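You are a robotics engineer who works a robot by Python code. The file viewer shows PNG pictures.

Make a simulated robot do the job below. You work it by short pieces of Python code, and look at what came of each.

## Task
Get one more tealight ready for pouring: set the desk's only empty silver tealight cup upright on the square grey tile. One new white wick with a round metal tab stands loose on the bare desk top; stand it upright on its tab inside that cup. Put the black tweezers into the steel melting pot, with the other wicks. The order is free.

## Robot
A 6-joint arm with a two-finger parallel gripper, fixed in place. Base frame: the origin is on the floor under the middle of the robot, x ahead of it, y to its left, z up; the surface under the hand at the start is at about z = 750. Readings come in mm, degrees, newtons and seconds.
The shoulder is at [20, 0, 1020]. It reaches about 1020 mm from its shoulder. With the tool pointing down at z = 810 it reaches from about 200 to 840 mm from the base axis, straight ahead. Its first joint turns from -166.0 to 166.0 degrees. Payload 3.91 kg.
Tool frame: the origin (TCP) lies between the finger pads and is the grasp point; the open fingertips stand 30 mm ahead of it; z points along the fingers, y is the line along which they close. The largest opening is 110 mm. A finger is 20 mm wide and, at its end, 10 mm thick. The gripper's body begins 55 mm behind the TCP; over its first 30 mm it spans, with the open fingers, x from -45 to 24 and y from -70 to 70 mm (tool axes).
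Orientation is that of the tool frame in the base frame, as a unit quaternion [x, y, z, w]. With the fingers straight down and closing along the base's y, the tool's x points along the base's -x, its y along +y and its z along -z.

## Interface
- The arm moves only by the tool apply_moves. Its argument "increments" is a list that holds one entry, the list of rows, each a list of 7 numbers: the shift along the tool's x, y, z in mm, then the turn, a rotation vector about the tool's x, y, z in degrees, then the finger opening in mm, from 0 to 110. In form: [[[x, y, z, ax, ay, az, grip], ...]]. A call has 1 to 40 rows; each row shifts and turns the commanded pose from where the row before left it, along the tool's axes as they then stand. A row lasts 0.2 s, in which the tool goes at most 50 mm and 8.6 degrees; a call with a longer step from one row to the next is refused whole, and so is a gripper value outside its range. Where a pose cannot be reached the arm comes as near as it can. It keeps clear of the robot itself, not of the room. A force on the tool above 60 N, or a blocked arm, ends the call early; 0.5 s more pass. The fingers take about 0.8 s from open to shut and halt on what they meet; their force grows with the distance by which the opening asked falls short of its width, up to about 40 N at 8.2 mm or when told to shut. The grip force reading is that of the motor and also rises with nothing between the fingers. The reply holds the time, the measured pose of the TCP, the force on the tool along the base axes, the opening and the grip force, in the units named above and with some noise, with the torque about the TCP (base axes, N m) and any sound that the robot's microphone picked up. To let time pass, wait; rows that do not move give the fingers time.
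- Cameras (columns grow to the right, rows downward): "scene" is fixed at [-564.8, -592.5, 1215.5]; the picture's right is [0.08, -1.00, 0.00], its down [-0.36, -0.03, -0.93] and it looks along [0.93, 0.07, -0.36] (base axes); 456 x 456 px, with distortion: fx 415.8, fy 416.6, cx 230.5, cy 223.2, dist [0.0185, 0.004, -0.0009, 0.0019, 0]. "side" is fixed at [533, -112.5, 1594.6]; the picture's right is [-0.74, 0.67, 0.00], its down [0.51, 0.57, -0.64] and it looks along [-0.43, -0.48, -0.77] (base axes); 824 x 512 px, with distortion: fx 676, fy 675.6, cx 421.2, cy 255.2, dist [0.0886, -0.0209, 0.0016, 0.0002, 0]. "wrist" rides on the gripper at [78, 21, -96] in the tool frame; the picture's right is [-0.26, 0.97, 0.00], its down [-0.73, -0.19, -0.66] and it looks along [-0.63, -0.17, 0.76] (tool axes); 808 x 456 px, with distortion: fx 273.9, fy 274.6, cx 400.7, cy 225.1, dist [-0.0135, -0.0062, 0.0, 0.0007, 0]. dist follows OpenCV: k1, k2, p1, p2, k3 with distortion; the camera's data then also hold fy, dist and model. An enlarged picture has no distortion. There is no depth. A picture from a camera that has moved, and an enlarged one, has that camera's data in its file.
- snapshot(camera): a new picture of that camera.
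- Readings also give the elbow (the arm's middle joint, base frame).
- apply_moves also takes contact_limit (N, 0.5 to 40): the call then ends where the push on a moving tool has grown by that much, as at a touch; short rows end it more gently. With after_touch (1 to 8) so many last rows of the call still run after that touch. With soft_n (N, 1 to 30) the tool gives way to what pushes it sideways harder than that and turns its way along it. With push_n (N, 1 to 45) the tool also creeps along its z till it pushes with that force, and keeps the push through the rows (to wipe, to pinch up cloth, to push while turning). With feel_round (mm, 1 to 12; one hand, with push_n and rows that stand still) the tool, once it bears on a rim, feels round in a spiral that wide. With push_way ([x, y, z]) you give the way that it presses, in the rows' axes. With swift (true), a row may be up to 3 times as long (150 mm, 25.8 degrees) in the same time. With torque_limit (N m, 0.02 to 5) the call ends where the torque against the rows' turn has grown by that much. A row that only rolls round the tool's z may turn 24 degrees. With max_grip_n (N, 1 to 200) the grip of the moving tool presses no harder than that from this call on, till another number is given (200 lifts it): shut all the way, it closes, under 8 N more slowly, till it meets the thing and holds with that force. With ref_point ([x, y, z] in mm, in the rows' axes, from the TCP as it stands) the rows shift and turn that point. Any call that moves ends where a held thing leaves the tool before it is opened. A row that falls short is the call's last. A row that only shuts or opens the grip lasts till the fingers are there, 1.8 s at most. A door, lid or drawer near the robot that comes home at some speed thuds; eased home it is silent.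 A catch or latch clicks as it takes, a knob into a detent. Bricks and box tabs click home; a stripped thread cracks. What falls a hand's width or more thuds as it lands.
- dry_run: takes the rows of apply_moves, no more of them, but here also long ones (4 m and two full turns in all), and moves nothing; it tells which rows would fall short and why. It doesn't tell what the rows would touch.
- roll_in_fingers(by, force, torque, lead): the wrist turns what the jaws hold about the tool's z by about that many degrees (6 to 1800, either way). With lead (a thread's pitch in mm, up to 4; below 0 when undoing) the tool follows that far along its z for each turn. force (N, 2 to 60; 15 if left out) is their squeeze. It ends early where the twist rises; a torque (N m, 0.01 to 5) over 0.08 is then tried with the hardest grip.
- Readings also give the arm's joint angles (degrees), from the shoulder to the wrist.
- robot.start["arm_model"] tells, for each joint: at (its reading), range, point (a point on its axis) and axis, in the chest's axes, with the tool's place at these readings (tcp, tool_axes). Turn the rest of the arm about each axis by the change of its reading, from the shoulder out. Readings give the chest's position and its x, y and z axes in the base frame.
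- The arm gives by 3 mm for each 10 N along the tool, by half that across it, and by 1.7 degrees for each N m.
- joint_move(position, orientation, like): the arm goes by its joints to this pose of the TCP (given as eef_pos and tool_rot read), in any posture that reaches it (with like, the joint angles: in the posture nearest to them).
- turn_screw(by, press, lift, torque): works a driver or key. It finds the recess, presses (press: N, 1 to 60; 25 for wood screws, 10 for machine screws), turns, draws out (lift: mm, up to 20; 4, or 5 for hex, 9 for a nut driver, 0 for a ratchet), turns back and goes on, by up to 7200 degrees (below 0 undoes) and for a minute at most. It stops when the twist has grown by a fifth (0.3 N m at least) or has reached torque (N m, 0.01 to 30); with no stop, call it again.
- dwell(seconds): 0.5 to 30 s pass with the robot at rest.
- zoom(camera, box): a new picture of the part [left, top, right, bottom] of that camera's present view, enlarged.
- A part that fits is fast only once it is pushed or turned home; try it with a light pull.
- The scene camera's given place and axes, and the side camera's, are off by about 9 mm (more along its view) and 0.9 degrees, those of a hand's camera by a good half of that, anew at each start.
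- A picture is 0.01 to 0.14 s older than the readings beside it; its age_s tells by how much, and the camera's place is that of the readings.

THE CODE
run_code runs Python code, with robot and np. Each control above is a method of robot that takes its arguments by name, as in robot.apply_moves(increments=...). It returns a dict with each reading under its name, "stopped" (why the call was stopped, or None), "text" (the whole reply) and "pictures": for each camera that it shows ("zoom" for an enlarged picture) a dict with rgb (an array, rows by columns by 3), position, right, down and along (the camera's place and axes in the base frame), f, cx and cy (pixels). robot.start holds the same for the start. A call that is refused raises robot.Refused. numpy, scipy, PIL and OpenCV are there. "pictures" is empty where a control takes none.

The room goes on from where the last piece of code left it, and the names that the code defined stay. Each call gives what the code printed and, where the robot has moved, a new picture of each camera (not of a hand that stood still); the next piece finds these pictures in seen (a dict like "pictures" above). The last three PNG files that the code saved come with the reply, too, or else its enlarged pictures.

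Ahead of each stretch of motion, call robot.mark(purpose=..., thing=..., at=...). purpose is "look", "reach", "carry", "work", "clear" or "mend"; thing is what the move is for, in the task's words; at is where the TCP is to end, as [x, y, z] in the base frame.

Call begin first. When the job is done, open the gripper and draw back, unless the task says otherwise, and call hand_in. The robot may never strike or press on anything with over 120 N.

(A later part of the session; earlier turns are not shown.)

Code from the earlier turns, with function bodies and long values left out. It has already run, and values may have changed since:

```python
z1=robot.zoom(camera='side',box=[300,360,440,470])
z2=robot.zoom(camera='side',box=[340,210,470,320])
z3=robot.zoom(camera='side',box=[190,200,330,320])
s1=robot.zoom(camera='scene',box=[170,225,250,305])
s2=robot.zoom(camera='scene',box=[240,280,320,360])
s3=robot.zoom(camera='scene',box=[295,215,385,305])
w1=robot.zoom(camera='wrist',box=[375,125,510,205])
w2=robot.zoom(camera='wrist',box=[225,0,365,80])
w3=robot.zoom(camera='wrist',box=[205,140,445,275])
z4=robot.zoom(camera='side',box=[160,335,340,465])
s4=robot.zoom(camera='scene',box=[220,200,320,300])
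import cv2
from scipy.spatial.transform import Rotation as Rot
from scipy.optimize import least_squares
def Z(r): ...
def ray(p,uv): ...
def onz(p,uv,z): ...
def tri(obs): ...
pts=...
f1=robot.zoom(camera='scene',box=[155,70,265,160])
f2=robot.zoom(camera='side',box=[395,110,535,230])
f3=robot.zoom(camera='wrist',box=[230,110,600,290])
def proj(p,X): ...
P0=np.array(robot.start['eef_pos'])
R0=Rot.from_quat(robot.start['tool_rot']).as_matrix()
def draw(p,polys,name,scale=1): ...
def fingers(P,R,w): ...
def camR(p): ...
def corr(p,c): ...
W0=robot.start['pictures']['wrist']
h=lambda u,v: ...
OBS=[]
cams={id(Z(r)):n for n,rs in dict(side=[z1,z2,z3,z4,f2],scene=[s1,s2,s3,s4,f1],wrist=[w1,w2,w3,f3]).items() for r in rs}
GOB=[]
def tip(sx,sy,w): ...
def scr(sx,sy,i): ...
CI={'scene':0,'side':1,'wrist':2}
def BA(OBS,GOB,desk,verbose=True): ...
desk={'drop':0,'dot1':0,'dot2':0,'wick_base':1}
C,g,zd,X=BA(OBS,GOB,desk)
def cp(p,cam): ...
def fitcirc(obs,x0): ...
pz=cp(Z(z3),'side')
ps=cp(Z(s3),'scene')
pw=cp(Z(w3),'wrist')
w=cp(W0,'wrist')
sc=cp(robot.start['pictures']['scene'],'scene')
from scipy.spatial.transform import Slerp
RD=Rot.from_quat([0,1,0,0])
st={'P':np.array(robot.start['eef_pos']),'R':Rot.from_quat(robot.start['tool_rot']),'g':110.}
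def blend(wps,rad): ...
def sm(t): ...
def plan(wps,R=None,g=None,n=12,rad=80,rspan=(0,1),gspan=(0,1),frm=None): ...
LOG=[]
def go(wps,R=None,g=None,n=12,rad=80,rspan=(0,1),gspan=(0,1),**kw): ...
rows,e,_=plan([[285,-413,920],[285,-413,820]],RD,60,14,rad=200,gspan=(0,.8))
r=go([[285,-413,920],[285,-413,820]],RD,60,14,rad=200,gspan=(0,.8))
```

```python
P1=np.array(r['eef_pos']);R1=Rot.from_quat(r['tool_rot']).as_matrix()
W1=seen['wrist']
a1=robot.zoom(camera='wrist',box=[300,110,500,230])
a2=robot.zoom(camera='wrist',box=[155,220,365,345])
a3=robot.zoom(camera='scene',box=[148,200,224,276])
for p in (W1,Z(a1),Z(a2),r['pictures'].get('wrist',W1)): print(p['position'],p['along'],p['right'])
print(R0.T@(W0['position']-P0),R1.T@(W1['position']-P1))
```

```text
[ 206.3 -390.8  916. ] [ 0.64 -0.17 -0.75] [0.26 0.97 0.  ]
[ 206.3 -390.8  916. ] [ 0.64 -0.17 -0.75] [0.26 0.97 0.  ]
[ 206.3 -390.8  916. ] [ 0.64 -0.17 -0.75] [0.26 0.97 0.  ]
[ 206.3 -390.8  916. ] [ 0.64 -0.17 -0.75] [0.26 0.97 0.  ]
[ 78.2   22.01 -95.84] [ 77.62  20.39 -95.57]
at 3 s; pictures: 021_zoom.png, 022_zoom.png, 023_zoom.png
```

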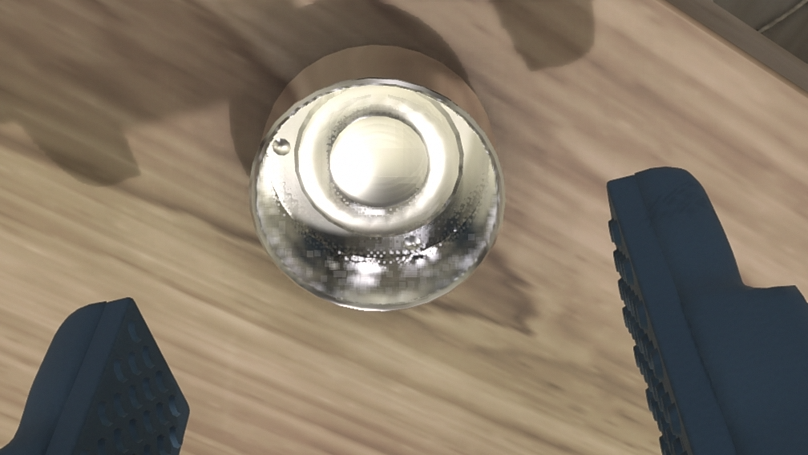

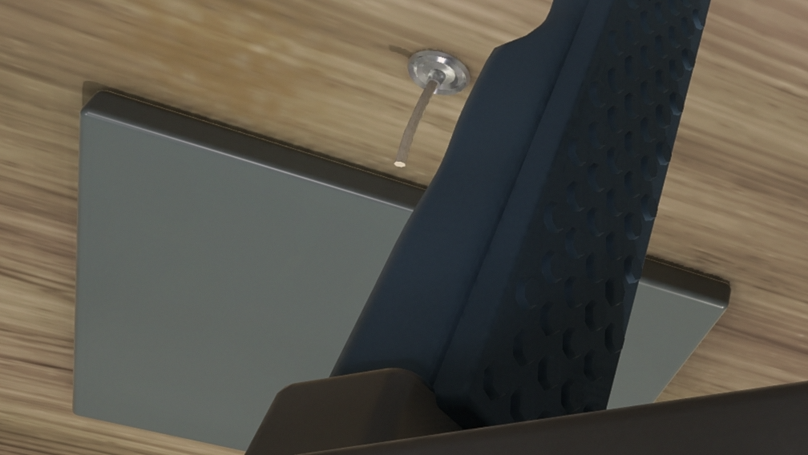

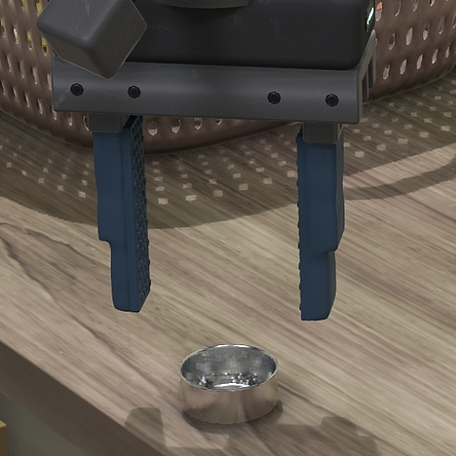

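```python
HE=[(P0,R0,W0),(P1,R1,W1)]
def he():
    Rct=Rot.from_matrix([R.T@camR(W) for P,R,W in HE]).mean().as_matrix()
    t=np.mean([(camR(W)@Rct.T).T@(W['position']-P) for P,R,W in HE],axis=0);return Rct,t
Rct,tct=he();print(tct);tct=np.array([78,21,-96.])
def toolpose(W):
    R=camR(W)@Rct.T;return W['position']-R@tct,R
print(toolpose(W0),toolpose(W1))
P0c,R0c=toolpose(W0);P1c,R1c=toolpose(W1)
GOB=[(a,b,c,d,e,P0c,R0c) for a,b,c,d,e,_,_ in GOB]
for fn,c,p,uv,sg in [(tip(1,1,60),'wrist',Z(a1),(607,180),3),(tip(1,-1,60),'wrist',Z(a1),(132,296),3),(tip(-1,-1,60),'wrist',Z(a1),(190,408),3),
 (tip(1,1,60),'scene',Z(a3),(139,312),2),(tip(1,-1,60),'scene',Z(a3),(302,320),2),
 (scr(1,1,2),'scene',Z(a3),(77,90),1),(scr(1,1,1),'scene',Z(a3),(134,92),1),(scr(1,-1,1),'scene',Z(a3),(274,97.5),1),(scr(1,-1,2),'scene',Z(a3),(332,100),1)]:
    GOB.append((fn,c,p,uv,sg,P1c,R1c))
OBS=[o for o in OBS if o[0]!='paperB']
OBS+=[('wick_base','wrist',Z(a2),(439,72)),('wick_top','wrist',Z(a2),(399.5,164)),('tileA','wrist',Z(a2),(83,108)),('tileB','wrist',Z(a2),(730,305)),('tileD','wrist',Z(a2),(73,414))]
C,g,zd,X=BA(OBS,GOB,desk)
print(fitcirc([(cp(Z(a1),'wrist'),[(251,195),(377,79),(504,196),(380,310),(290,108),(470,115),(290,277),(470,272)]),(cp(Z(w1),'wrist'),[(491,160),(566,90),(627,146),(548,216)]),(cp(Z(z1),'side'),[(521,333),(588,269),(655,331),(588,395)]),(cp(Z(s1),'scene'),[(46,206),(93,184),(141,206),(94,229)])],[285,-413,764,19]))
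```

```text
[ 77.91  21.2  -95.71]
(array([ 140.02, -490.16, 1086.15]), array([[-1., -0., -0.],
       [-0.,  1., -0.],
       [ 0., -0., -1.]])) (array([ 284.76, -411.74,  820.36]), array([[-1.  ,  0.  ,  0.01],
       [ 0.  ,  1.  ,  0.  ],
       [-0.01,  0.  , -1.  ]]))
cost 24.312082193422203 184
[[-5.48 10.34 16.82 -0.74 -0.45 -0.75]
 [ 1.49  3.2   1.88  0.08 -0.01 -0.39]
 [ 3.54 -2.58 12.87  0.51 -0.2   0.25]]
[[1.3  1.93 1.48 0.12 0.09 0.09]
 [1.72 1.6  1.6  0.1  0.12 0.09]
 [0.19 0.65 0.85 0.06 0.07 0.1 ]]
g [  0.82   9.76  29.26  23.88  25.13  45.79 -64.97] desk 751.4190282969837 1.1310719708060177
cup_rim [ 283.62 -412.67  765.6 ] [0.51 0.38 1.15]
dot1 [ 489.15 -715.07  751.48] [0.89 0.99 1.21]
dot2 [ 529.22 -635.05  751.56] [0.84 0.95 1.21]
drop [ 138.89 -624.42  751.4 ] [0.73 0.59 1.15]
paperA [ 191.45 -732.69  751.7 ] [0.76 0.63 1.24]
paperC [ 218.11 -722.96  752.19] [0.79 0.65 1.26]
spoon_end [  87.42 -611.16  752.4 ] [0.56 0.56 1.23]
tileA [ 311.96 -600.51  757.93] [0.53 0.58 1.12]
tileB [ 416.3  -495.48  758.8 ] [0.64 0.49 1.14]
tileC [ 520.95 -599.44  760.16] [0.8  0.78 1.37]
tileD [ 416.76 -704.97  759.42] [0.74 0.73 1.17]
tw_end [ 116.43 -576.75  757.12] [0.53 0.51 1.21]
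tw_tipA [  14.33 -648.64  755.99] [0.86 0.72 1.32]
tw_tipB [   8.23 -639.48  756.03] [0.85 0.72 1.32]
wick_base [ 327.43 -526.54  752.25] [0.49 0.43 1.09]
wick_top [ 329.36 -526.54  776.35] [0.48 0.42 1.08]
[ 0.1 -0.1  0.3  0.3  0.5 -0.5 -0.1 -0.1  0.1  0.1  0.1 -0.5 -0.6 -0.5
 -0.7  0.6  0.3  0.2 -0.8  0.3 -0.3 -0.4 -0.2 -0.5 -0.4 -0.4 -0.4  0.2
  0.3  0.2  0.2 -0.1  0.4 -0.4 -0.1  0.4  0.1  0.4  0.4  0.6  0.2  0.
 -0.3  0.7  0.5  1.  -0.1 -1.7  0.3  1.5  0.1  0.1 -1.   0.5 -1.2  0.8
  0.3 -0.8 -0.1 -0.3 -0.9  0.5 -0.   0.2  0.3  0.   0.4 -0.2  0.   0.1
 -0.2  0.  -0.2 -0.  -0.2 -0.2  0.1  0.1  0.1 -0.1 -0.2 -0.1  0.3 -0.6
 -0.2  0.1 -0.1 -0.8 -0.1  0.6  0.1  0.2 -0.2 -0.1 -1.1 -1.   0.8 -0.2
  0.1  0.1 -0.1  0.   0.2  0.1  0.4 -0.5  0.5 -0.1  0.3 -0.1  0.3  0.6
  0.2  0.2  0.3 -1.1 -0.4  0.2 -0.1 -0.   0.1 -0.  -0.1 -0.2 -0.2  0.
 -0.2  0.2 -0.1 -0.2 -0.1 -0.   0.   0.5  0.1  0.   0.  -0.1 -0.1 -0.1
  0.4  0.3  0.   0.3 -0.1  0.4  0.3 -0.6  0.4 -0.1  0.4  0.4  0.2  0.4
 -0.9  1.7  1.5 -1.2 -0.8 -1.3  0.2  0.5  0.2  0.1 -0.  -0.7  1.  -0.7
  1.9  1.4 -0.6  0.7 -0.2 -0.2 -0.7  0.7 -0.2 -0.3  0.2 -0.   0.1  0.3
 -0.3  0.1]
(array([ 283.69, -412.66,  765.87,   18.87]), array([-0.5, -0. ,  0.1, -0.2, -0.1,  0.3, -0.4, -0.3,  0.1, -0.3, -0.4,
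        0.2, -0.6, -0.2,  0. , -0.1, -0.3,  1.1,  0.6,  0.8]))
at 3 s; pictures: none, as the robot has not moved
```

```python
st['P']=P1c.copy()
robot.mark(purpose='reach',thing='empty silver tealight cup',at=[283.7,-412.7,784])
r=go([[283.6,-412.7,784]],g=48,n=6)
r=robot.apply_moves(increments=[[[0,0,0,0,0,0,0]]],max_grip_n=5);st['g']=0;print(r['text'])
b1=robot.zoom(camera='wrist',box=[320,130,490,240])
b2=robot.zoom(camera='scene',box=[148,215,224,291])
print(toolpose(Z(b1)))
```

```text
aim [ 283.6 -412.7  784. ]
time: 4.8
eef_pos: [284.2, -413.2, 783.0]
tool_rot: [0.0, 1.0, 0.002, 0.001]
ft_force: [-1.1, -0.6, -0.1]
wrist_torque: [0.0, 0.01, -0.01]
gripper_width: 47.8
gripper_force: 0.0
joint angles: [57.6, 46.3, 0.0, 98.2, 0.3, 35.6, -57.8]
elbow: [170.9, -236.3, 1330.3]
joints allow a turn about the tool's z of: [230.0, -110.0]
chest position: [-0.2, -0.6, 1019.7]
chest axes: [[1.0, 0.0, -0.0001], [0.0, 1.0, 0.0001], [0.0001, -0.0001, 1.0]]
time: 5.8
eef_pos: [284.2, -413.3, 783.2]
tool_rot: [0.0, 1.0, 0.002, 0.001]
ft_force: [0.9, 0.2, 0.2]
mean force: [-0.01, -0.19, 0.08]
wrist_torque: [-0.01, 0.0, 0.0]
gripper_width: 36.8
gripper_force: 4.4
joint angles: [57.6, 46.3, 0.0, 98.2, 0.3, 35.5, -57.8]
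elbow: [170.9, -236.3, 1330.3]
joints allow a turn about the tool's z of: [230.0, -110.0]
chest position: [-0.2, -0.5, 1019.7]
chest axes: [[1.0, 0.0, 0.0], [0.0, 1.0, 0.0], [0.0, 0.0, 1.0]]
(array([ 284.8 , -412.62,  783.12]), array([[-1.,  0.,  0.],
       [ 0.,  1.,  0.],
       [-0.,  0., -1.]]))
at 6 s; pictures: scene, wrist, side, 026_zoom.png, 027_zoom.png
```

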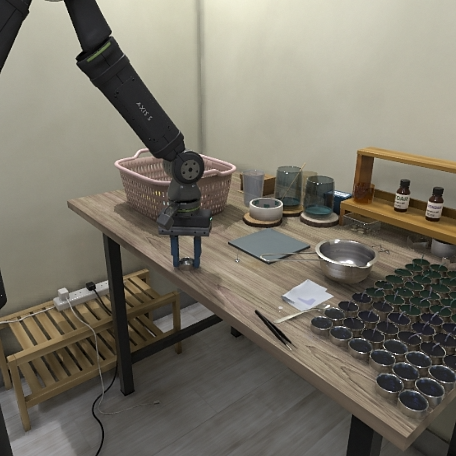

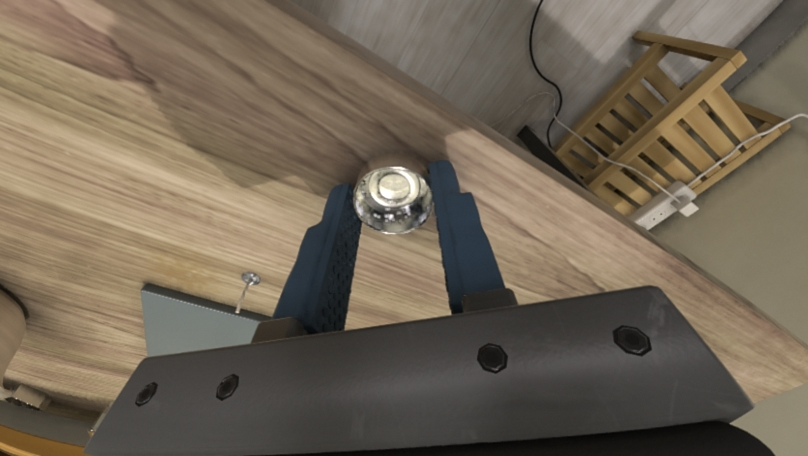

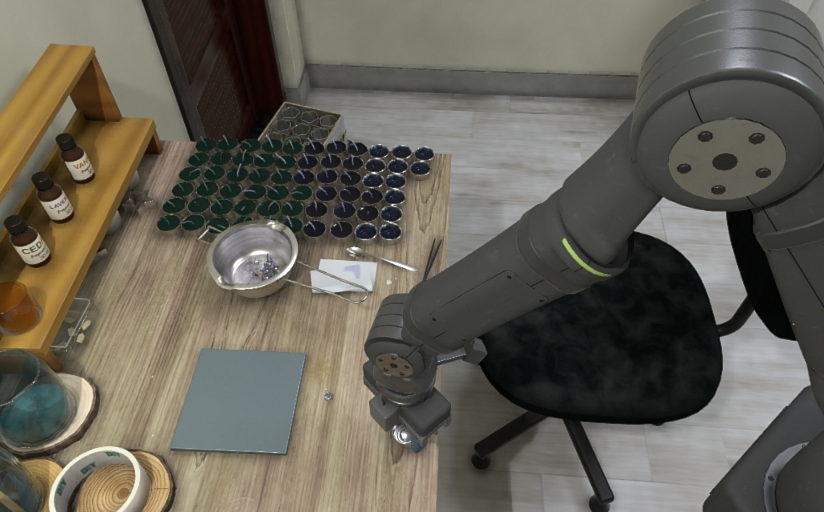

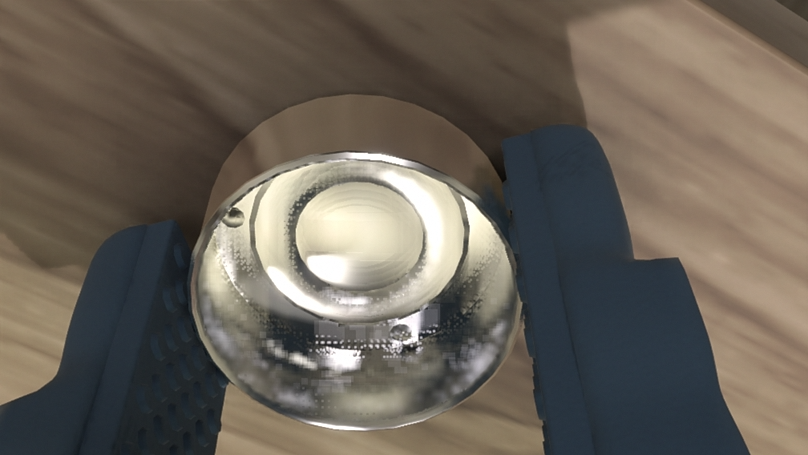

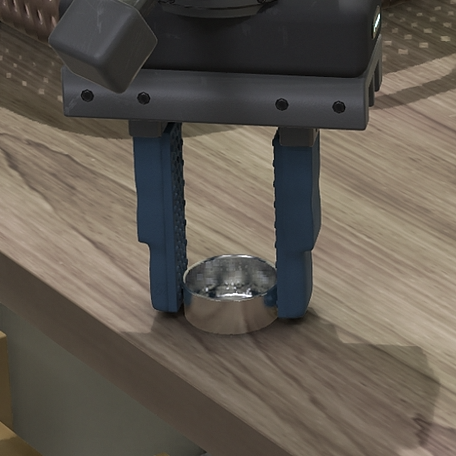

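```python
HE.append((np.array(r['eef_pos']),Rot.from_quat(r['tool_rot']).as_matrix(),seen['wrist']))
b3=robot.zoom(camera='wrist',box=[130,255,280,340])
print(fitcirc([(cp(Z(b1),'wrist'),[(189,280),(355,151),(522,290),(358,430),(240,187),(470,190),(230,380),(480,385)]),(cp(Z(a1),'wrist'),[(251,195),(377,79),(504,196),(380,310),(290,108),(470,115),(290,277),(470,272)]),(cp(Z(s1),'scene'),[(46,206),(93,184),(141,206),(94,229)])],[285,-413,764,19]))
```

```text
(array([ 284.07, -412.58,  765.66,   18.83]), array([-0.6, -0.3, -0.4,  0.3, -0.4, -0.3, -0.3,  0. , -0.2,  0.3, -0. ,
       -0.3,  0.3,  0.4, -0.3, -0.5, -0.3,  1.2,  0.6,  0.9]))
at 6 s; pictures: 029_zoom.png
```

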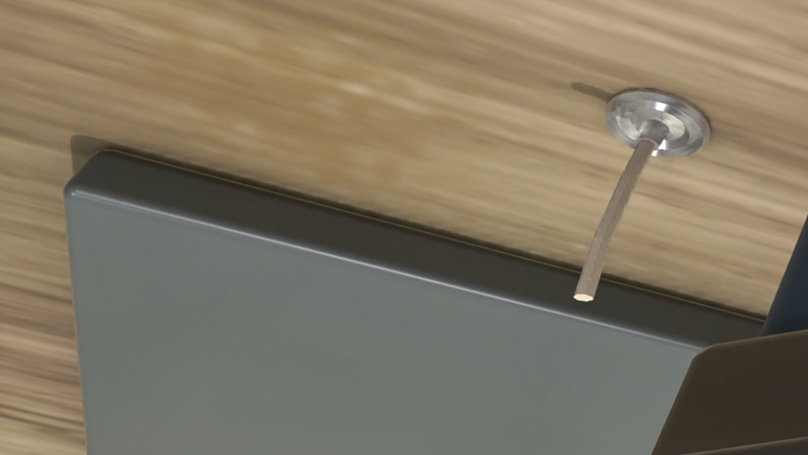

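```python
OBS+=[('wick_base','wrist',Z(b3),(658,123)),('wick_top','wrist',Z(b3),(583.5,297.5))]
pb=cp(Z(b3),'wrist');A=onz(pb,(100,148),zd);print(A,[proj(pb,A+[0,0,t]) for t in(6,7,8,9)])
robot.mark(purpose='carry',thing='empty silver tealight cup',at=[416,-600,791])
p=st['P']
r=go([[p[0],p[1],850],[415,-600,850],[415,-600,796]],n=14,rad=45)
r=go([[415,-600,789.5]],n=6,contact_limit=2.0)
c1=robot.zoom(camera='wrist',box=[320,130,490,240])
c2=robot.zoom(camera='scene',box=[230,195,306,271])
print(toolpose(Z(c1)))
```

```text
[ 312.73 -598.68  751.42] [array([[ 66.64, 185.82]]), array([[ 60.91, 192.31]]), array([[ 55.14, 198.85]]), array([[ 49.31, 205.45]])]
aim [ 415. -600.  796.]
time: 8.9
eef_pos: [414.8, -600.9, 796.5]
tool_rot: [0.0, 1.0, 0.001, 0.002]
ft_force: [-0.7, 0.4, -0.4]
wrist_torque: [0.02, -0.04, 0.0]
gripper_width: 36.6
gripper_force: 4.0
joint angles: [56.7, 67.2, 0.0, 50.0, 0.2, 62.7, -56.7]
elbow: [226.8, -313.8, 1211.3]
joints allow a turn about the tool's z of: [230.0, -110.0]
chest position: [-0.2, -0.5, 1019.7]
chest axes: [[1.0, 0.0, 0.0], [0.0, 1.0, 0.0], [0.0, 0.0, 1.0]]
aim [ 415.  -600.   789.5]
time: 10.2
eef_pos: [415.1, -600.6, 789.4]
tool_rot: [0.0, 1.0, 0.001, 0.002]
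ft_force: [0.5, -1.1, -0.4]
wrist_torque: [0.02, 0.01, 0.0]
gripper_width: 36.6
gripper_force: 3.5
joint angles: [56.7, 67.8, 0.0, 49.9, 0.2, 62.3, -56.7]
elbow: [228.0, -317.3, 1207.9]
joints allow a turn about the tool's z of: [230.0, -110.0]
chest position: [-0.2, -0.5, 1019.7]
chest axes: [[1.0, 0.0, 0.0], [0.0, 1.0, 0.0], [0.0, 0.0, 1.0]]
(array([ 416.78, -600.65,  789.38]), array([[-1.,  0.,  0.],
       [ 0.,  1.,  0.],
       [-0.,  0., -1.]]))
at 10 s; pictures: scene, wrist, side, 032_zoom.png, 033_zoom.png
```

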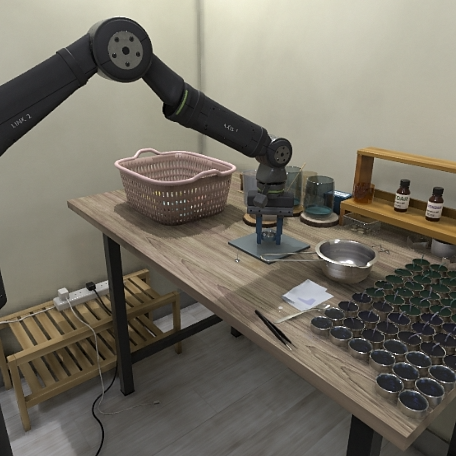

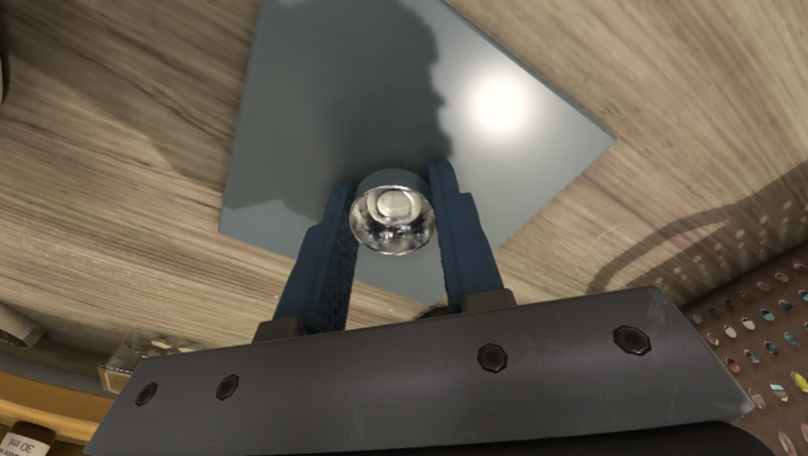

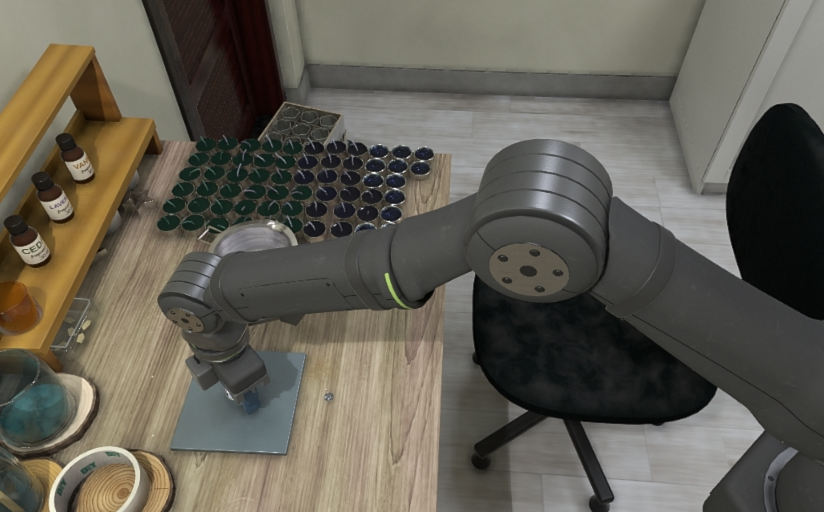

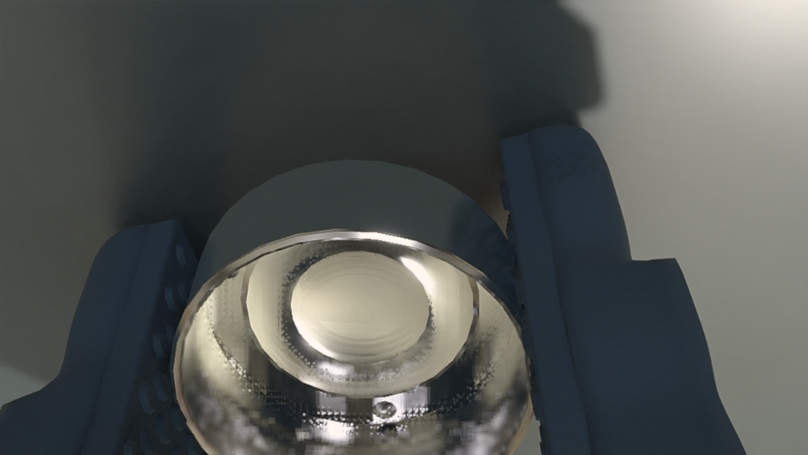

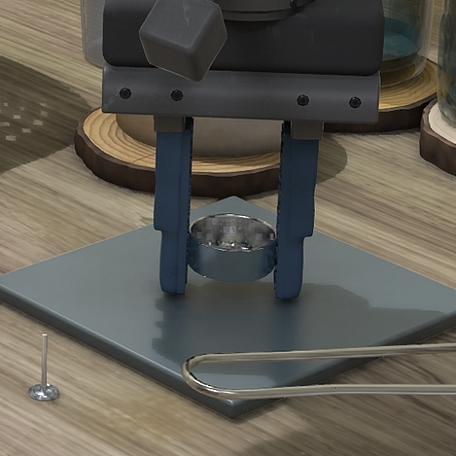

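```python
HE.append((np.array(r['eef_pos']),Rot.from_quat(r['tool_rot']).as_matrix(),seen['wrist']))
c3=robot.zoom(camera='wrist',box=[320,155,490,265])
c4=robot.zoom(camera='side',box=[190,360,290,430])
print([ (k,list(l[1]['pictures'].keys())) for k,l in enumerate(LOG)])
print(LOG[-2][1].keys())
```

```text
[(0, []), (1, []), (2, []), (3, [])]
dict_keys(['stopped', 'text', 'time', 'eef_pos', 'tool_rot', 'ft_force', 'wrist_torque', 'gripper_width', 'gripper_force', 'joint angles', 'elbow', "joints allow a turn about the tool's z of", 'chest position', 'chest axes', 'pictures'])
at 10 s; pictures: 035_zoom.png, 036_zoom.png
```

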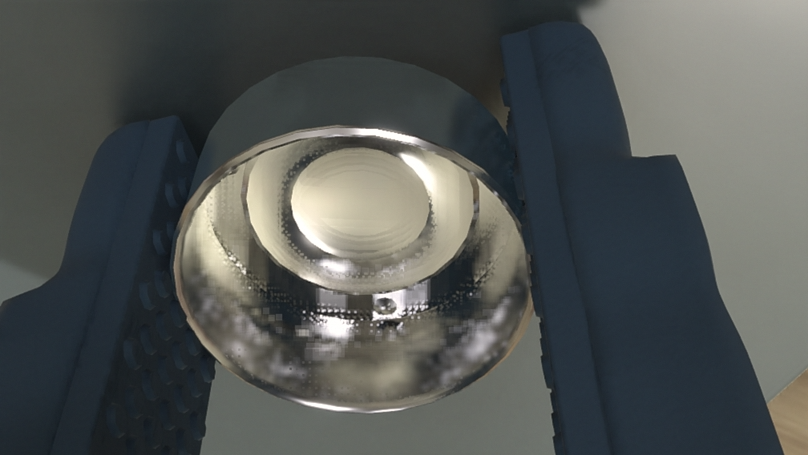

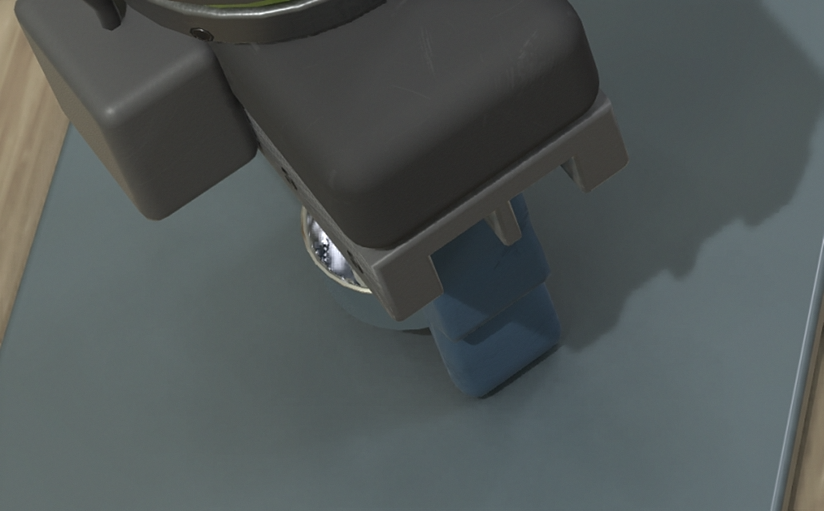

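```python
def fitrim(obs,x0,rad=18.7):
    def rr(x):
        n=np.array([x[3],x[4],1.]);n/=np.linalg.norm(n);out=[]
        e1=np.cross([0,1,0],n);e1/=np.linalg.norm(e1);e2=np.cross(n,e1)
        t=np.linspace(0,2*np.pi,721);Q=x[:3]+rad*(np.outer(np.cos(t),e1)+np.outer(np.sin(t),e2))
        for p,uvs in obs:
            q=proj(p,Q)
            for uv in uvs:
                i=np.argmin(np.linalg.norm((q[:-1]+q[1:])/2-uv,axis=1));d=q[i+1]-q[i];d/=np.linalg.norm(d);v=np.array(uv)-q[i]
                out.append(d[0]*v[1]-d[1]*v[0])
        return out
    s=least_squares(rr,x0);return s.x[:3],np.degrees(np.arctan(s.x[3:])),np.round(s.fun,1)
print(fitrim([(cp(Z(c3),'wrist'),[(173,265),(345,126),(532,280),(355,412),(230,160),(480,170),(215,360),(490,368)]),(cp(Z(c2),'scene'),[(189,232),(232,213),(276,232),(232,251)]),(cp(Z(c4),'side'),[(302,220),(318,263),(368,293)])],[417,-600,780,0,0]))
print(fitrim([(cp(Z(b1),'wrist'),[(189,280),(355,151),(522,290),(358,430),(240,187),(470,190),(230,380),(480,385)]),(cp(Z(b2),'scene'),[(183,277),(231,254),(279,277),(231,301)])],[284,-412,765,0,0]))
```

```text
(array([ 415.79, -600.42,  786.79]), array([ 0.62, -1.59]), array([-6.8, -0.3, -8.4,  2.7, -2.2, -2.5,  0.9, -0.4,  3.3,  1.8, -3.8,
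        2.2, -8. , -4.8,  3.1]))
(array([ 285.09, -412.77,  764.46]), array([-1.52,  0.05]), array([-1. , -0.1, -1.1,  0.2,  0.3,  0.2, -0.7, -0.4, -1.2,  1.8, -0.4,
       -1.7]))
at 10 s; pictures: none, as the robot has not moved
```

```python
def circ(c,rad,tx=0,ty=0):
    n=np.array([np.tan(np.radians(tx)),np.tan(np.radians(ty)),1.]);n/=np.linalg.norm(n)
    e1=np.cross([0,1,0],n);e1/=np.linalg.norm(e1);e2=np.cross(n,e1);t=np.linspace(0,2*np.pi,60)
    return np.array(c)+rad*(np.outer(np.cos(t),e1)+np.outer(np.sin(t),e2))
Pc,Rc=toolpose(Z(c3))
T=np.array([X[k] for k in('tileA','tileB','tileC','tileD','tileA')])
pl=[circ([415.8,-600.4,786.8],18.7,.6,-1.6),circ([415.8,-600.4,772.3],18.5,.6,-1.6),T]+fingers(Pc,Rc,36.6)
draw(cp(Z(c3),'wrist'),pl,'o0.png',1);draw(cp(Z(c2),'scene'),pl,'o1.png',2);draw(cp(Z(c4),'side'),pl,'o2.png',1)
```

```text
at 10 s; pictures: o0.png, o1.png, o2.png
```

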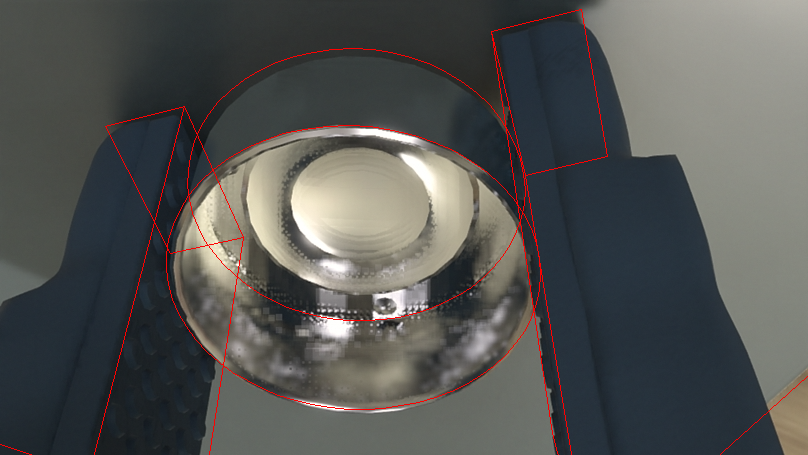

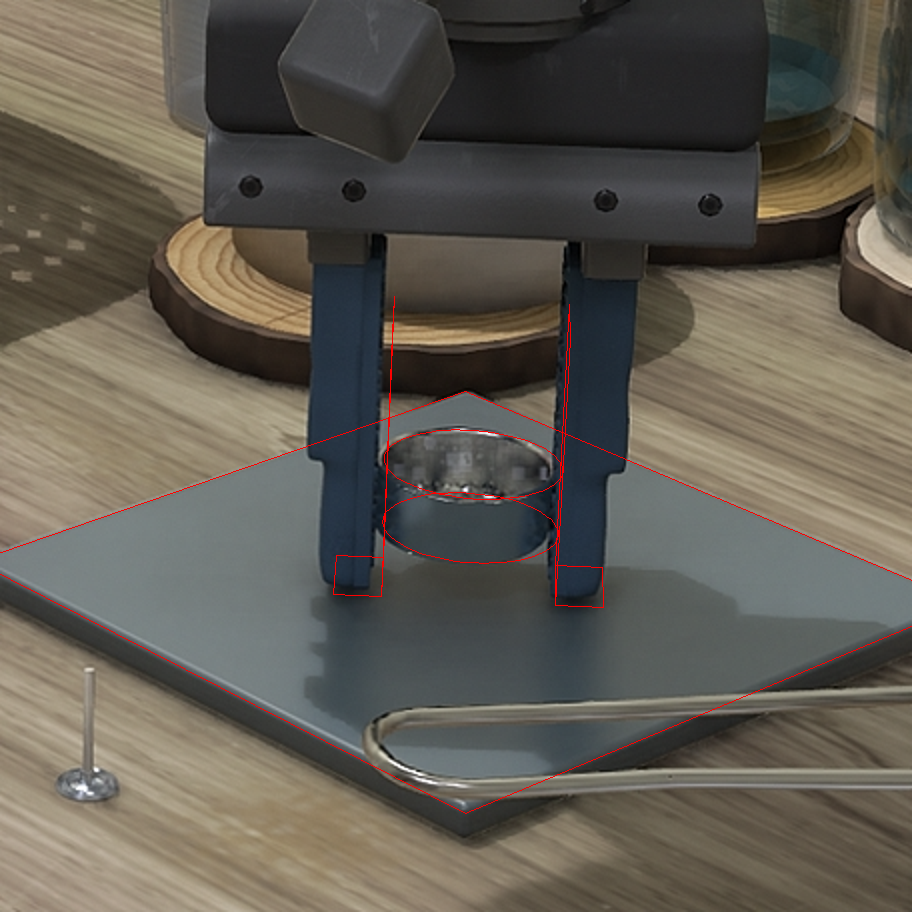

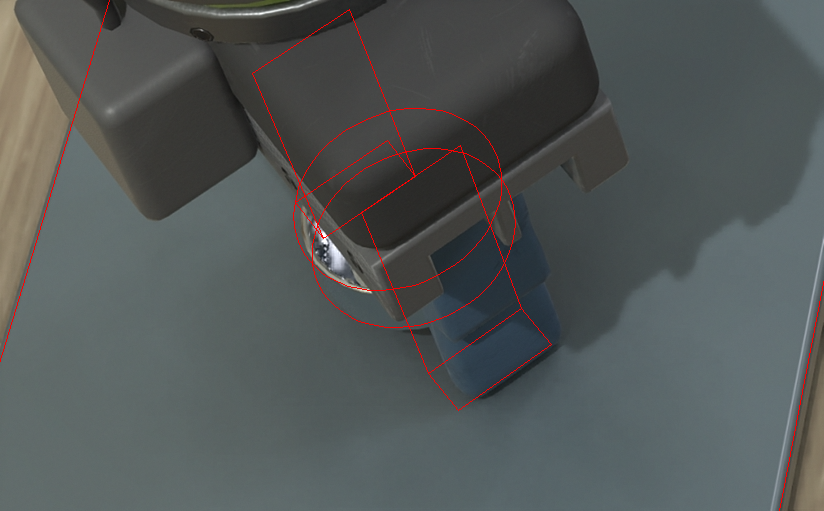

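```python
robot.mark(purpose='clear',thing='empty silver tealight cup',at=[416,-600,830])
r=robot.apply_moves(increments=[[[0,0,0,0,0,0,42]]]);st['g']=42;print(r['text'])
d1=robot.zoom(camera='wrist',box=[320,130,490,240])
d2=robot.zoom(camera='scene',box=[230,195,306,271])
```

```text
time: 11.0
eef_pos: [415.0, -600.6, 789.4]
tool_rot: [0.0, 1.0, 0.001, 0.002]
ft_force: [-1.3, -0.6, -0.9]
mean force: [-0.27, 0.11, -0.16]
wrist_torque: [-0.02, -0.01, -0.02]
gripper_width: 42.1
gripper_force: 0.1
joint angles: [56.7, 67.8, 0.0, 49.9, 0.2, 62.3, -56.7]
elbow: [228.0, -317.3, 1207.9]
joints allow a turn about the tool's z of: [230.0, -110.0]
chest position: [-0.2, -0.5, 1019.7]
chest axes: [[1.0, 0.0, 0.0], [0.0, 1.0, 0.0], [0.0, 0.0, 1.0]]
at 11 s; pictures: scene, wrist, side, 038_zoom.png, 039_zoom.png
```

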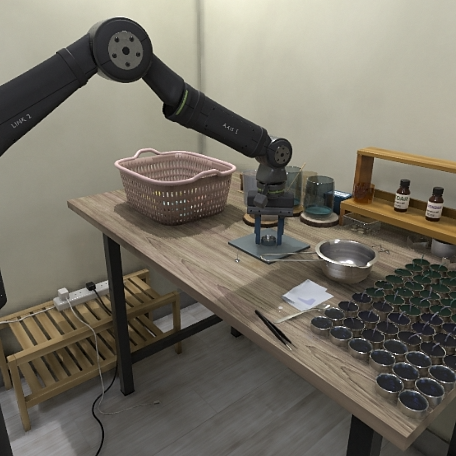

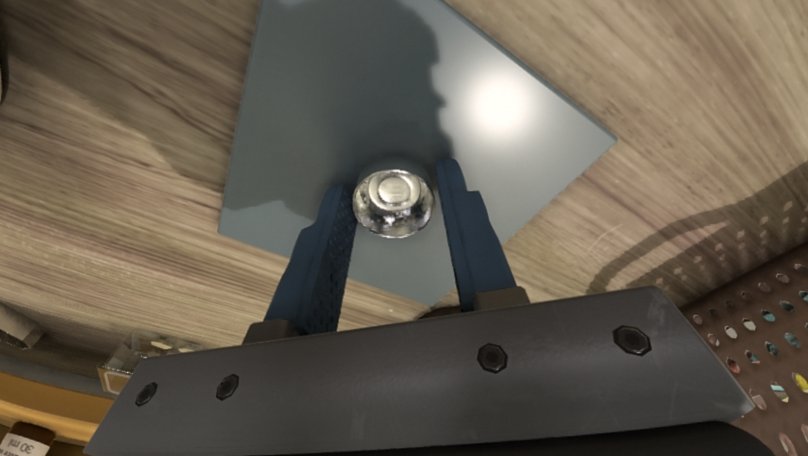

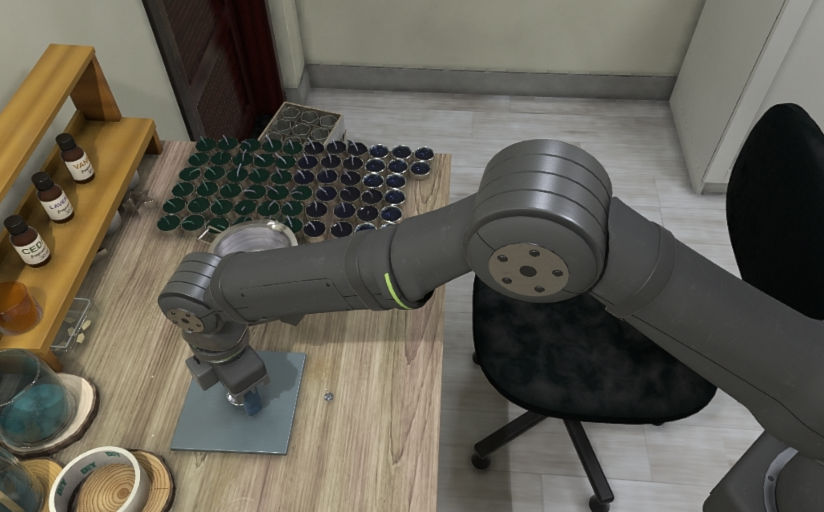

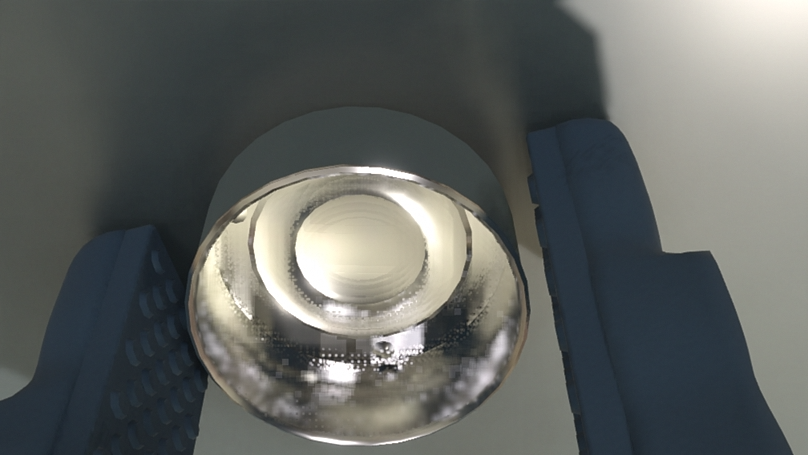

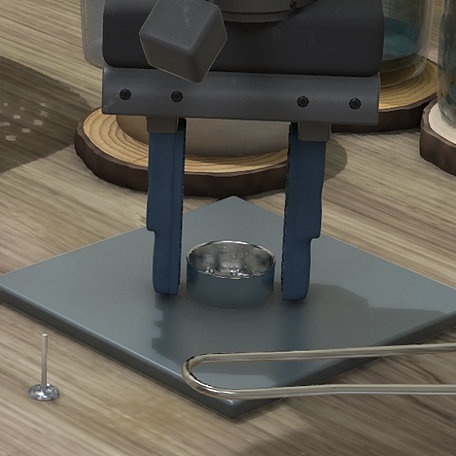

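```python
cupfit=fitrim([(cp(Z(d1),'wrist'),[(186,298),(357,165),(529,308),(360,445),(240,201),(480,208),(230,396),(485,398)])],[417,-600,774,0,0]);print(cupfit,toolpose(Z(d1)))
st['cup_cmd']=st['P'].copy()
robot.mark(purpose='clear',thing='empty silver tealight cup',at=[415,-600,815])
rows,e,poses=plan([[415,-600,840],[327.5,-526.5,840],[327.5,-526.5,815]],g=20,n=12,rad=28,gspan=(.35,.85))
for (P,_),rw in zip(poses,rows): print(P,rw[6])
robot.mark(purpose='reach',thing='new white wick',at=[327.5,-526.5,798])
r=go([[415,-600,840],[327.5,-526.5,840],[327.5,-526.5,815]],g=20,n=12,rad=28,gspan=(.35,.85))
e1=robot.zoom(camera='wrist',box=[325,125,460,215])
e2=robot.zoom(camera='scene',box=[205,195,281,271])
e3=robot.zoom(camera='side',box=[220,350,360,440])
```

```text
(array([ 416.86, -600.49,  773.89]), array([-0.8 ,  0.44]), array([ 0.1, -0.4,  0.4,  0.8,  0.3,  0.1, -0.5, -0.7])) (array([ 416.79, -600.65,  789.39]), array([[-1.,  0.,  0.],
       [ 0.,  1.,  0.],
       [-0.,  0., -1.]]))
[ 415.   -600.    792.85] 42.0
[ 415.   -600.    802.12] 42.0
[ 414.87 -599.89  816.12] 42.0
[ 410.18 -595.95  832.23] 42.0
[ 396.51 -584.47  839.85] 40.849074074074075
[ 380.35 -570.9   840.  ] 35.4
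[ 364.2  -557.33  840.  ] 29.950925925925922
[ 348.95 -544.52  840.  ] 24.807407407407407
[ 335.78 -533.46  837.13] 20.275
[ 328.44 -527.29  827.48] 20.0
[ 327.5  -526.5   818.35] 20.0
[ 327.5 -526.5  815. ] 20.0
aim [ 327.5 -526.5  815. ]
time: 13.7
eef_pos: [327.9, -526.9, 813.9]
tool_rot: [0.001, 1.0, -0.002, -0.001]
ft_force: [0.5, 0.6, -0.4]
wrist_torque: [-0.02, 0.03, -0.02]
gripper_width: 20.8
gripper_force: 0.1
joint angles: [59.7, 53.2, 0.0, 76.0, -0.2, 50.7, -59.4]
elbow: [179.2, -273.9, 1295.0]
joints allow a turn about the tool's z of: [230.0, -110.0]
chest position: [-0.2, -0.6, 1019.7]
chest axes: [[1.0, 0.0, 0.0], [0.0, 1.0, 0.0001], [0.0, -0.0001, 1.0]]
at 14 s; pictures: scene, wrist, side, 042_zoom.png, 043_zoom.png, 044_zoom.png
```

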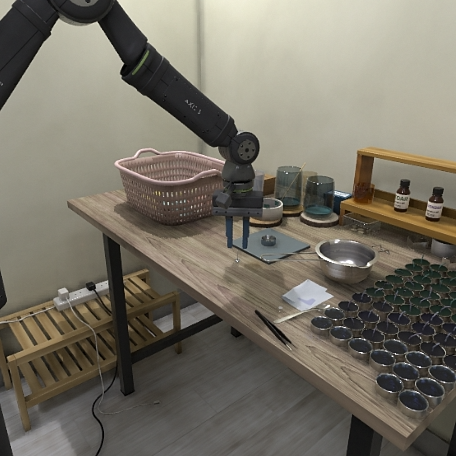

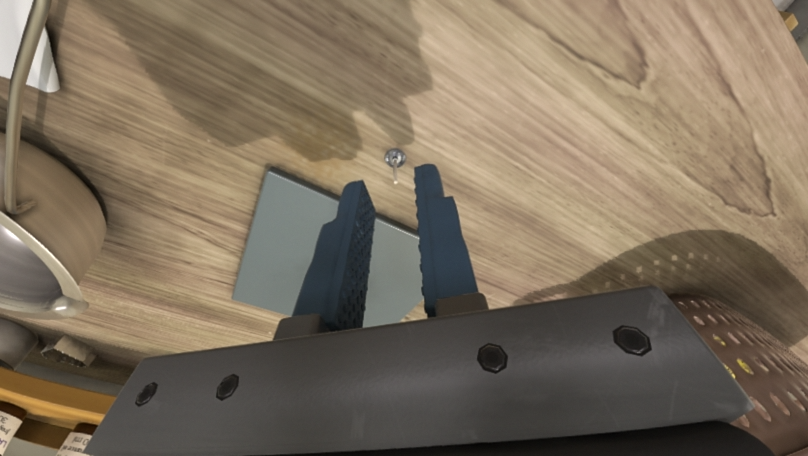

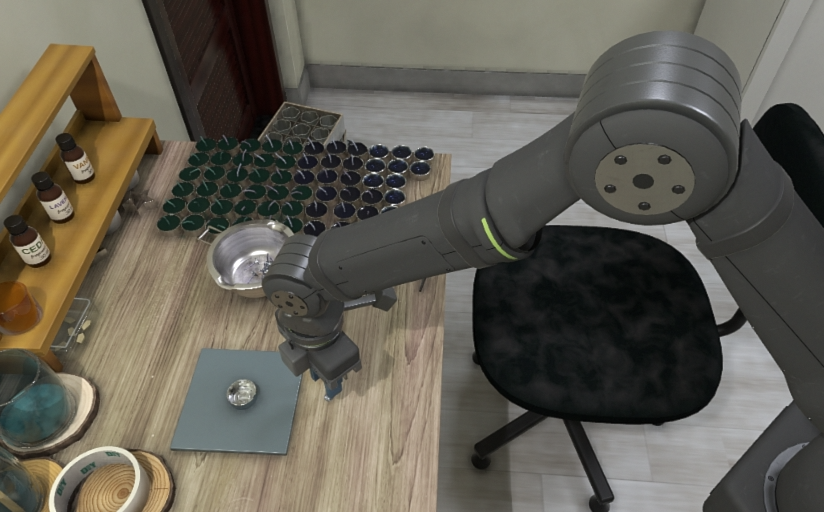

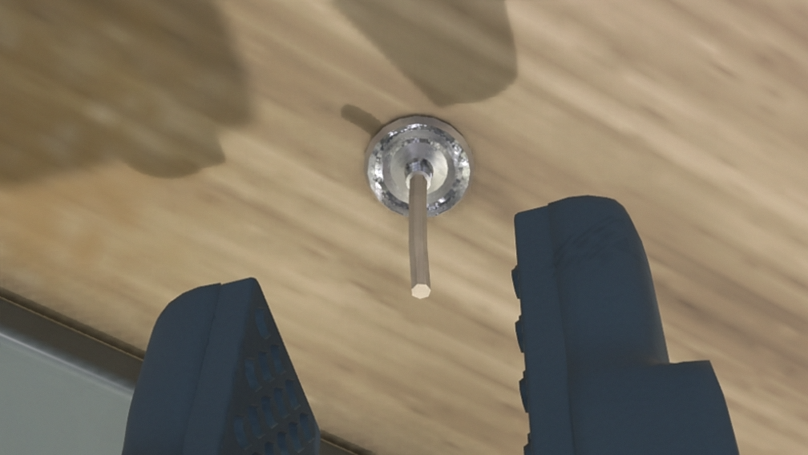

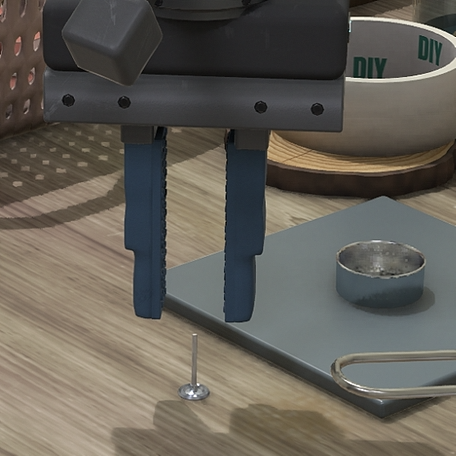

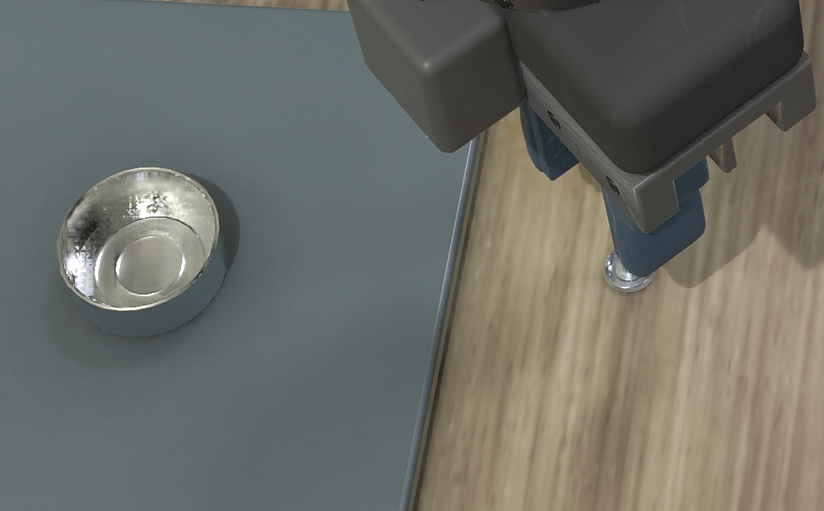

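```python
HE.append((np.array(r['eef_pos']),Rot.from_quat(r['tool_rot']).as_matrix(),seen['wrist']))
for P,R,W in HE:
    Pc,Rc=toolpose(W);print(P,Pc-P,np.degrees(Rot.from_matrix(Rc@R.T).as_rotvec()),np.degrees((Rot.from_matrix(Rc)*RD.inv()).as_rotvec()))
def localreg(p,P,R,feats):
    d=np.array([np.array(uv)-proj(p,P+R@fn(g))[0] for fn,uv in feats]);q=dict(p);q['cx']+=d[:,0].mean();q['cy']+=d[:,1].mean();print('reg',d.T);return q
Pe,Re=toolpose(Z(e1))
ps=localreg(cp(Z(e2),'scene'),Pe,Re,[(scr(1,1,2),(68,100)),(scr(1,1,1),(124.5,102)),(scr(1,-1,1),(261,107)),(scr(1,-1,2),(317.5,109.5)),(tip(1,1,20.8),(160,319)),(tip(1,-1,20.8),(225,322))])
pw=cp(Z(e1),'wrist')
print([proj(pw,Pe+Re@tip(a,b,20.8)(g)) for a,b in((1,1),(1,-1),(-1,-1))])
for n,a,b in(('top',(421,291),(195.5,334)),('base',(419,166),(194,391))):
    Xw,res=tri([(pw,a),(ps,b)]);print(n,Xw,res,'tool',Re.T@(Xw-Pe),'d',Xw-Pe)
print(Pe)
print(fitrim([(cp(Z(e3),'side'),[(57,245),(145,167),(219,230),(130,310)]),(ps,[(336,259),(380,240),(425,259),(380,277.5)])],[417,-600,774,0,0]))
```

```text
[ 140.3 -491.3 1086.4] [-0.28  1.14 -0.25] [0.03 0.06 0.06] [-0.08  0.06  0.06]
[ 284.3 -411.   820.7] [ 0.46 -0.74 -0.34] [-0.03 -0.06 -0.06] [ 0.08 -0.29 -0.06]
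[ 284.2 -413.3  783.2] [ 0.6   0.68 -0.08] [-0.02  0.04 -0.05] [ 0.21 -0.07 -0.05]
[ 415.1 -600.6  789.4] [ 1.68 -0.05 -0.02] [-0.09  0.09 -0.15] [ 0.03 -0.14 -0.15]
[ 327.9 -526.9  813.9] [-0.77 -0.83  0.48] [ 0.01 -0.04 -0.  ] [-0.22  0.07 -0.12]
reg [[-4.8  -4.08 -4.21 -4.22 -7.66 -0.6 ]
 [-6.74 -6.83 -6.95 -6.56 -7.24 -6.83]]
[array([[500.18, 215.13]]), array([[269.33, 271.44]]), array([[334.29, 430.29]])]
top [ 330.18 -528.18  773.26] [0.1, 0.1] tool [-3.1  -0.28 41.12] d [  3.05  -0.45 -41.12]
base [ 327.69 -528.15  749.51] [0.1, 0.1] tool [-0.64 -0.17 64.87] d [  0.56  -0.42 -64.87]
[ 327.13 -527.73  814.38]
(array([ 414.55, -600.2 ,  771.89]), array([-1.23,  2.54]), array([ 0.1, -0.2,  0.3,  0.1, -0.4,  0.1,  0.3, -0.2]))
at 14 s; pictures: none, as the robot has not moved
```

```python
print(proj(cp(Z(e2),'scene'),[X['wick_top'],X['wick_base']]),proj(cp(Z(c2),'scene'),[X['wick_top'],X['wick_base']]))
Pb,Rb=toolpose(Z(b1));Pd,Rd=toolpose(Z(d1))
def addG(P,R,cam,p,L):
    for fn,uv,sg in L: GOB.append((fn,cam,p,uv,sg,P,R))
addG(Pe,Re,'scene',Z(e2),[(scr(1,1,2),(68,100),1),(scr(1,1,1),(124.5,102),1),(scr(1,-1,1),(261,107),1),(scr(1,-1,2),(317.5,109.5),1),(tip(1,1,20.8),(160,319),1.5),(tip(1,-1,20.8),(225,322),1.5)])
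addG(Pe,Re,'wrist',Z(e1),[(tip(1,1,20.8),(513,212),3),(tip(1,-1,20.8),(256,276),3),(tip(-1,-1,20.8),(321,432),3)])
addG(Pe,Re,'side',Z(e3),[(scr(-1,1,1),(553,120),3),(scr(-1,1,2),(613,185),300)])
GOB.pop();GOB.pop()
print(proj(cp(Z(e3),'side'),[Pe+Re@scr(-1,a,b)(g) for a,b in((-1,2),(-1,1),(1,1),(1,2))]))
addG(Pb,Rb,'scene',Z(b2),[(scr(1,1,2),(87,96),1),(scr(1,1,1),(143.5,98),1),(scr(1,-1,1),(282,104),1),(scr(1,-1,2),(339,106.5),1)])
addG(Pd,Rd,'scene',Z(d2),[(scr(1,1,2),(125,94),1),(scr(1,1,1),(176.5,96),1),(scr(1,-1,1),(303,101),1),(scr(1,-1,2),(355,103),1),(tip(1,1,42),(178,295),1.5),(tip(1,-1,42),(282,299),1.5)])
addG(Pd,Rd,'wrist',Z(d1),[(tip(1,1,42),(527,132),3),(tip(1,-1,42),(155,223),3)])
OBS+=[('wick_base','wrist',Z(e1),(419,166)),('wick_top','wrist',Z(e1),(421,291)),('wick_base','scene',Z(e2),(194,391)),('wick_top','scene',Z(e2),(195.5,334)),('wick_base','scene',Z(d2),(43.5,392)),('wick_top','scene',Z(d2),(44.5,334.5))]
e4=robot.zoom(camera='scene',box=[205,195,281,271]);e5=robot.zoom(camera='scene',box=[170,225,250,305])
for a,b in((e2,e4),(s1,e5),(c2,d2)):
    A,B=[cv2.cvtColor(np.array(Z(q)['rgb']).astype(np.uint8),cv2.COLOR_RGB2GRAY).astype(np.float32)[330:] for q in(a,b)]
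    print(cv2.phaseCorrelate(A,B),[(Z(q)['f'],Z(q)['cx'],Z(q)['cy']) for q in (a,b)])
```

```text
[[195.25 334.55]
 [193.94 391.85]] [[ 45.1  334.63]
 [ 43.79 391.99]]
[[356.72 -91.97]
 [410.65 -31.43]
 [547.34 122.  ]
 [605.86 187.7 ]]
((-0.0014129212378861666, 0.0017884031744301865), 0.972155729867518) [(2496.9, 153.1, 169.1), (2496.9, 153.1, 169.1)]
((-0.02210153178734231, -0.01653585140414293), 0.9030197446544965) [(2369.0, 344.7, -9.9), (2369.0, 344.7, -9.9)]
((0.016034046298926796, -0.012670652743594246), 0.9732531721393267) [(2499.6, 2.9, 169.0), (2499.6, 2.9, 169.0)]
at 14 s; pictures: 046_zoom.png, 047_zoom.png
```

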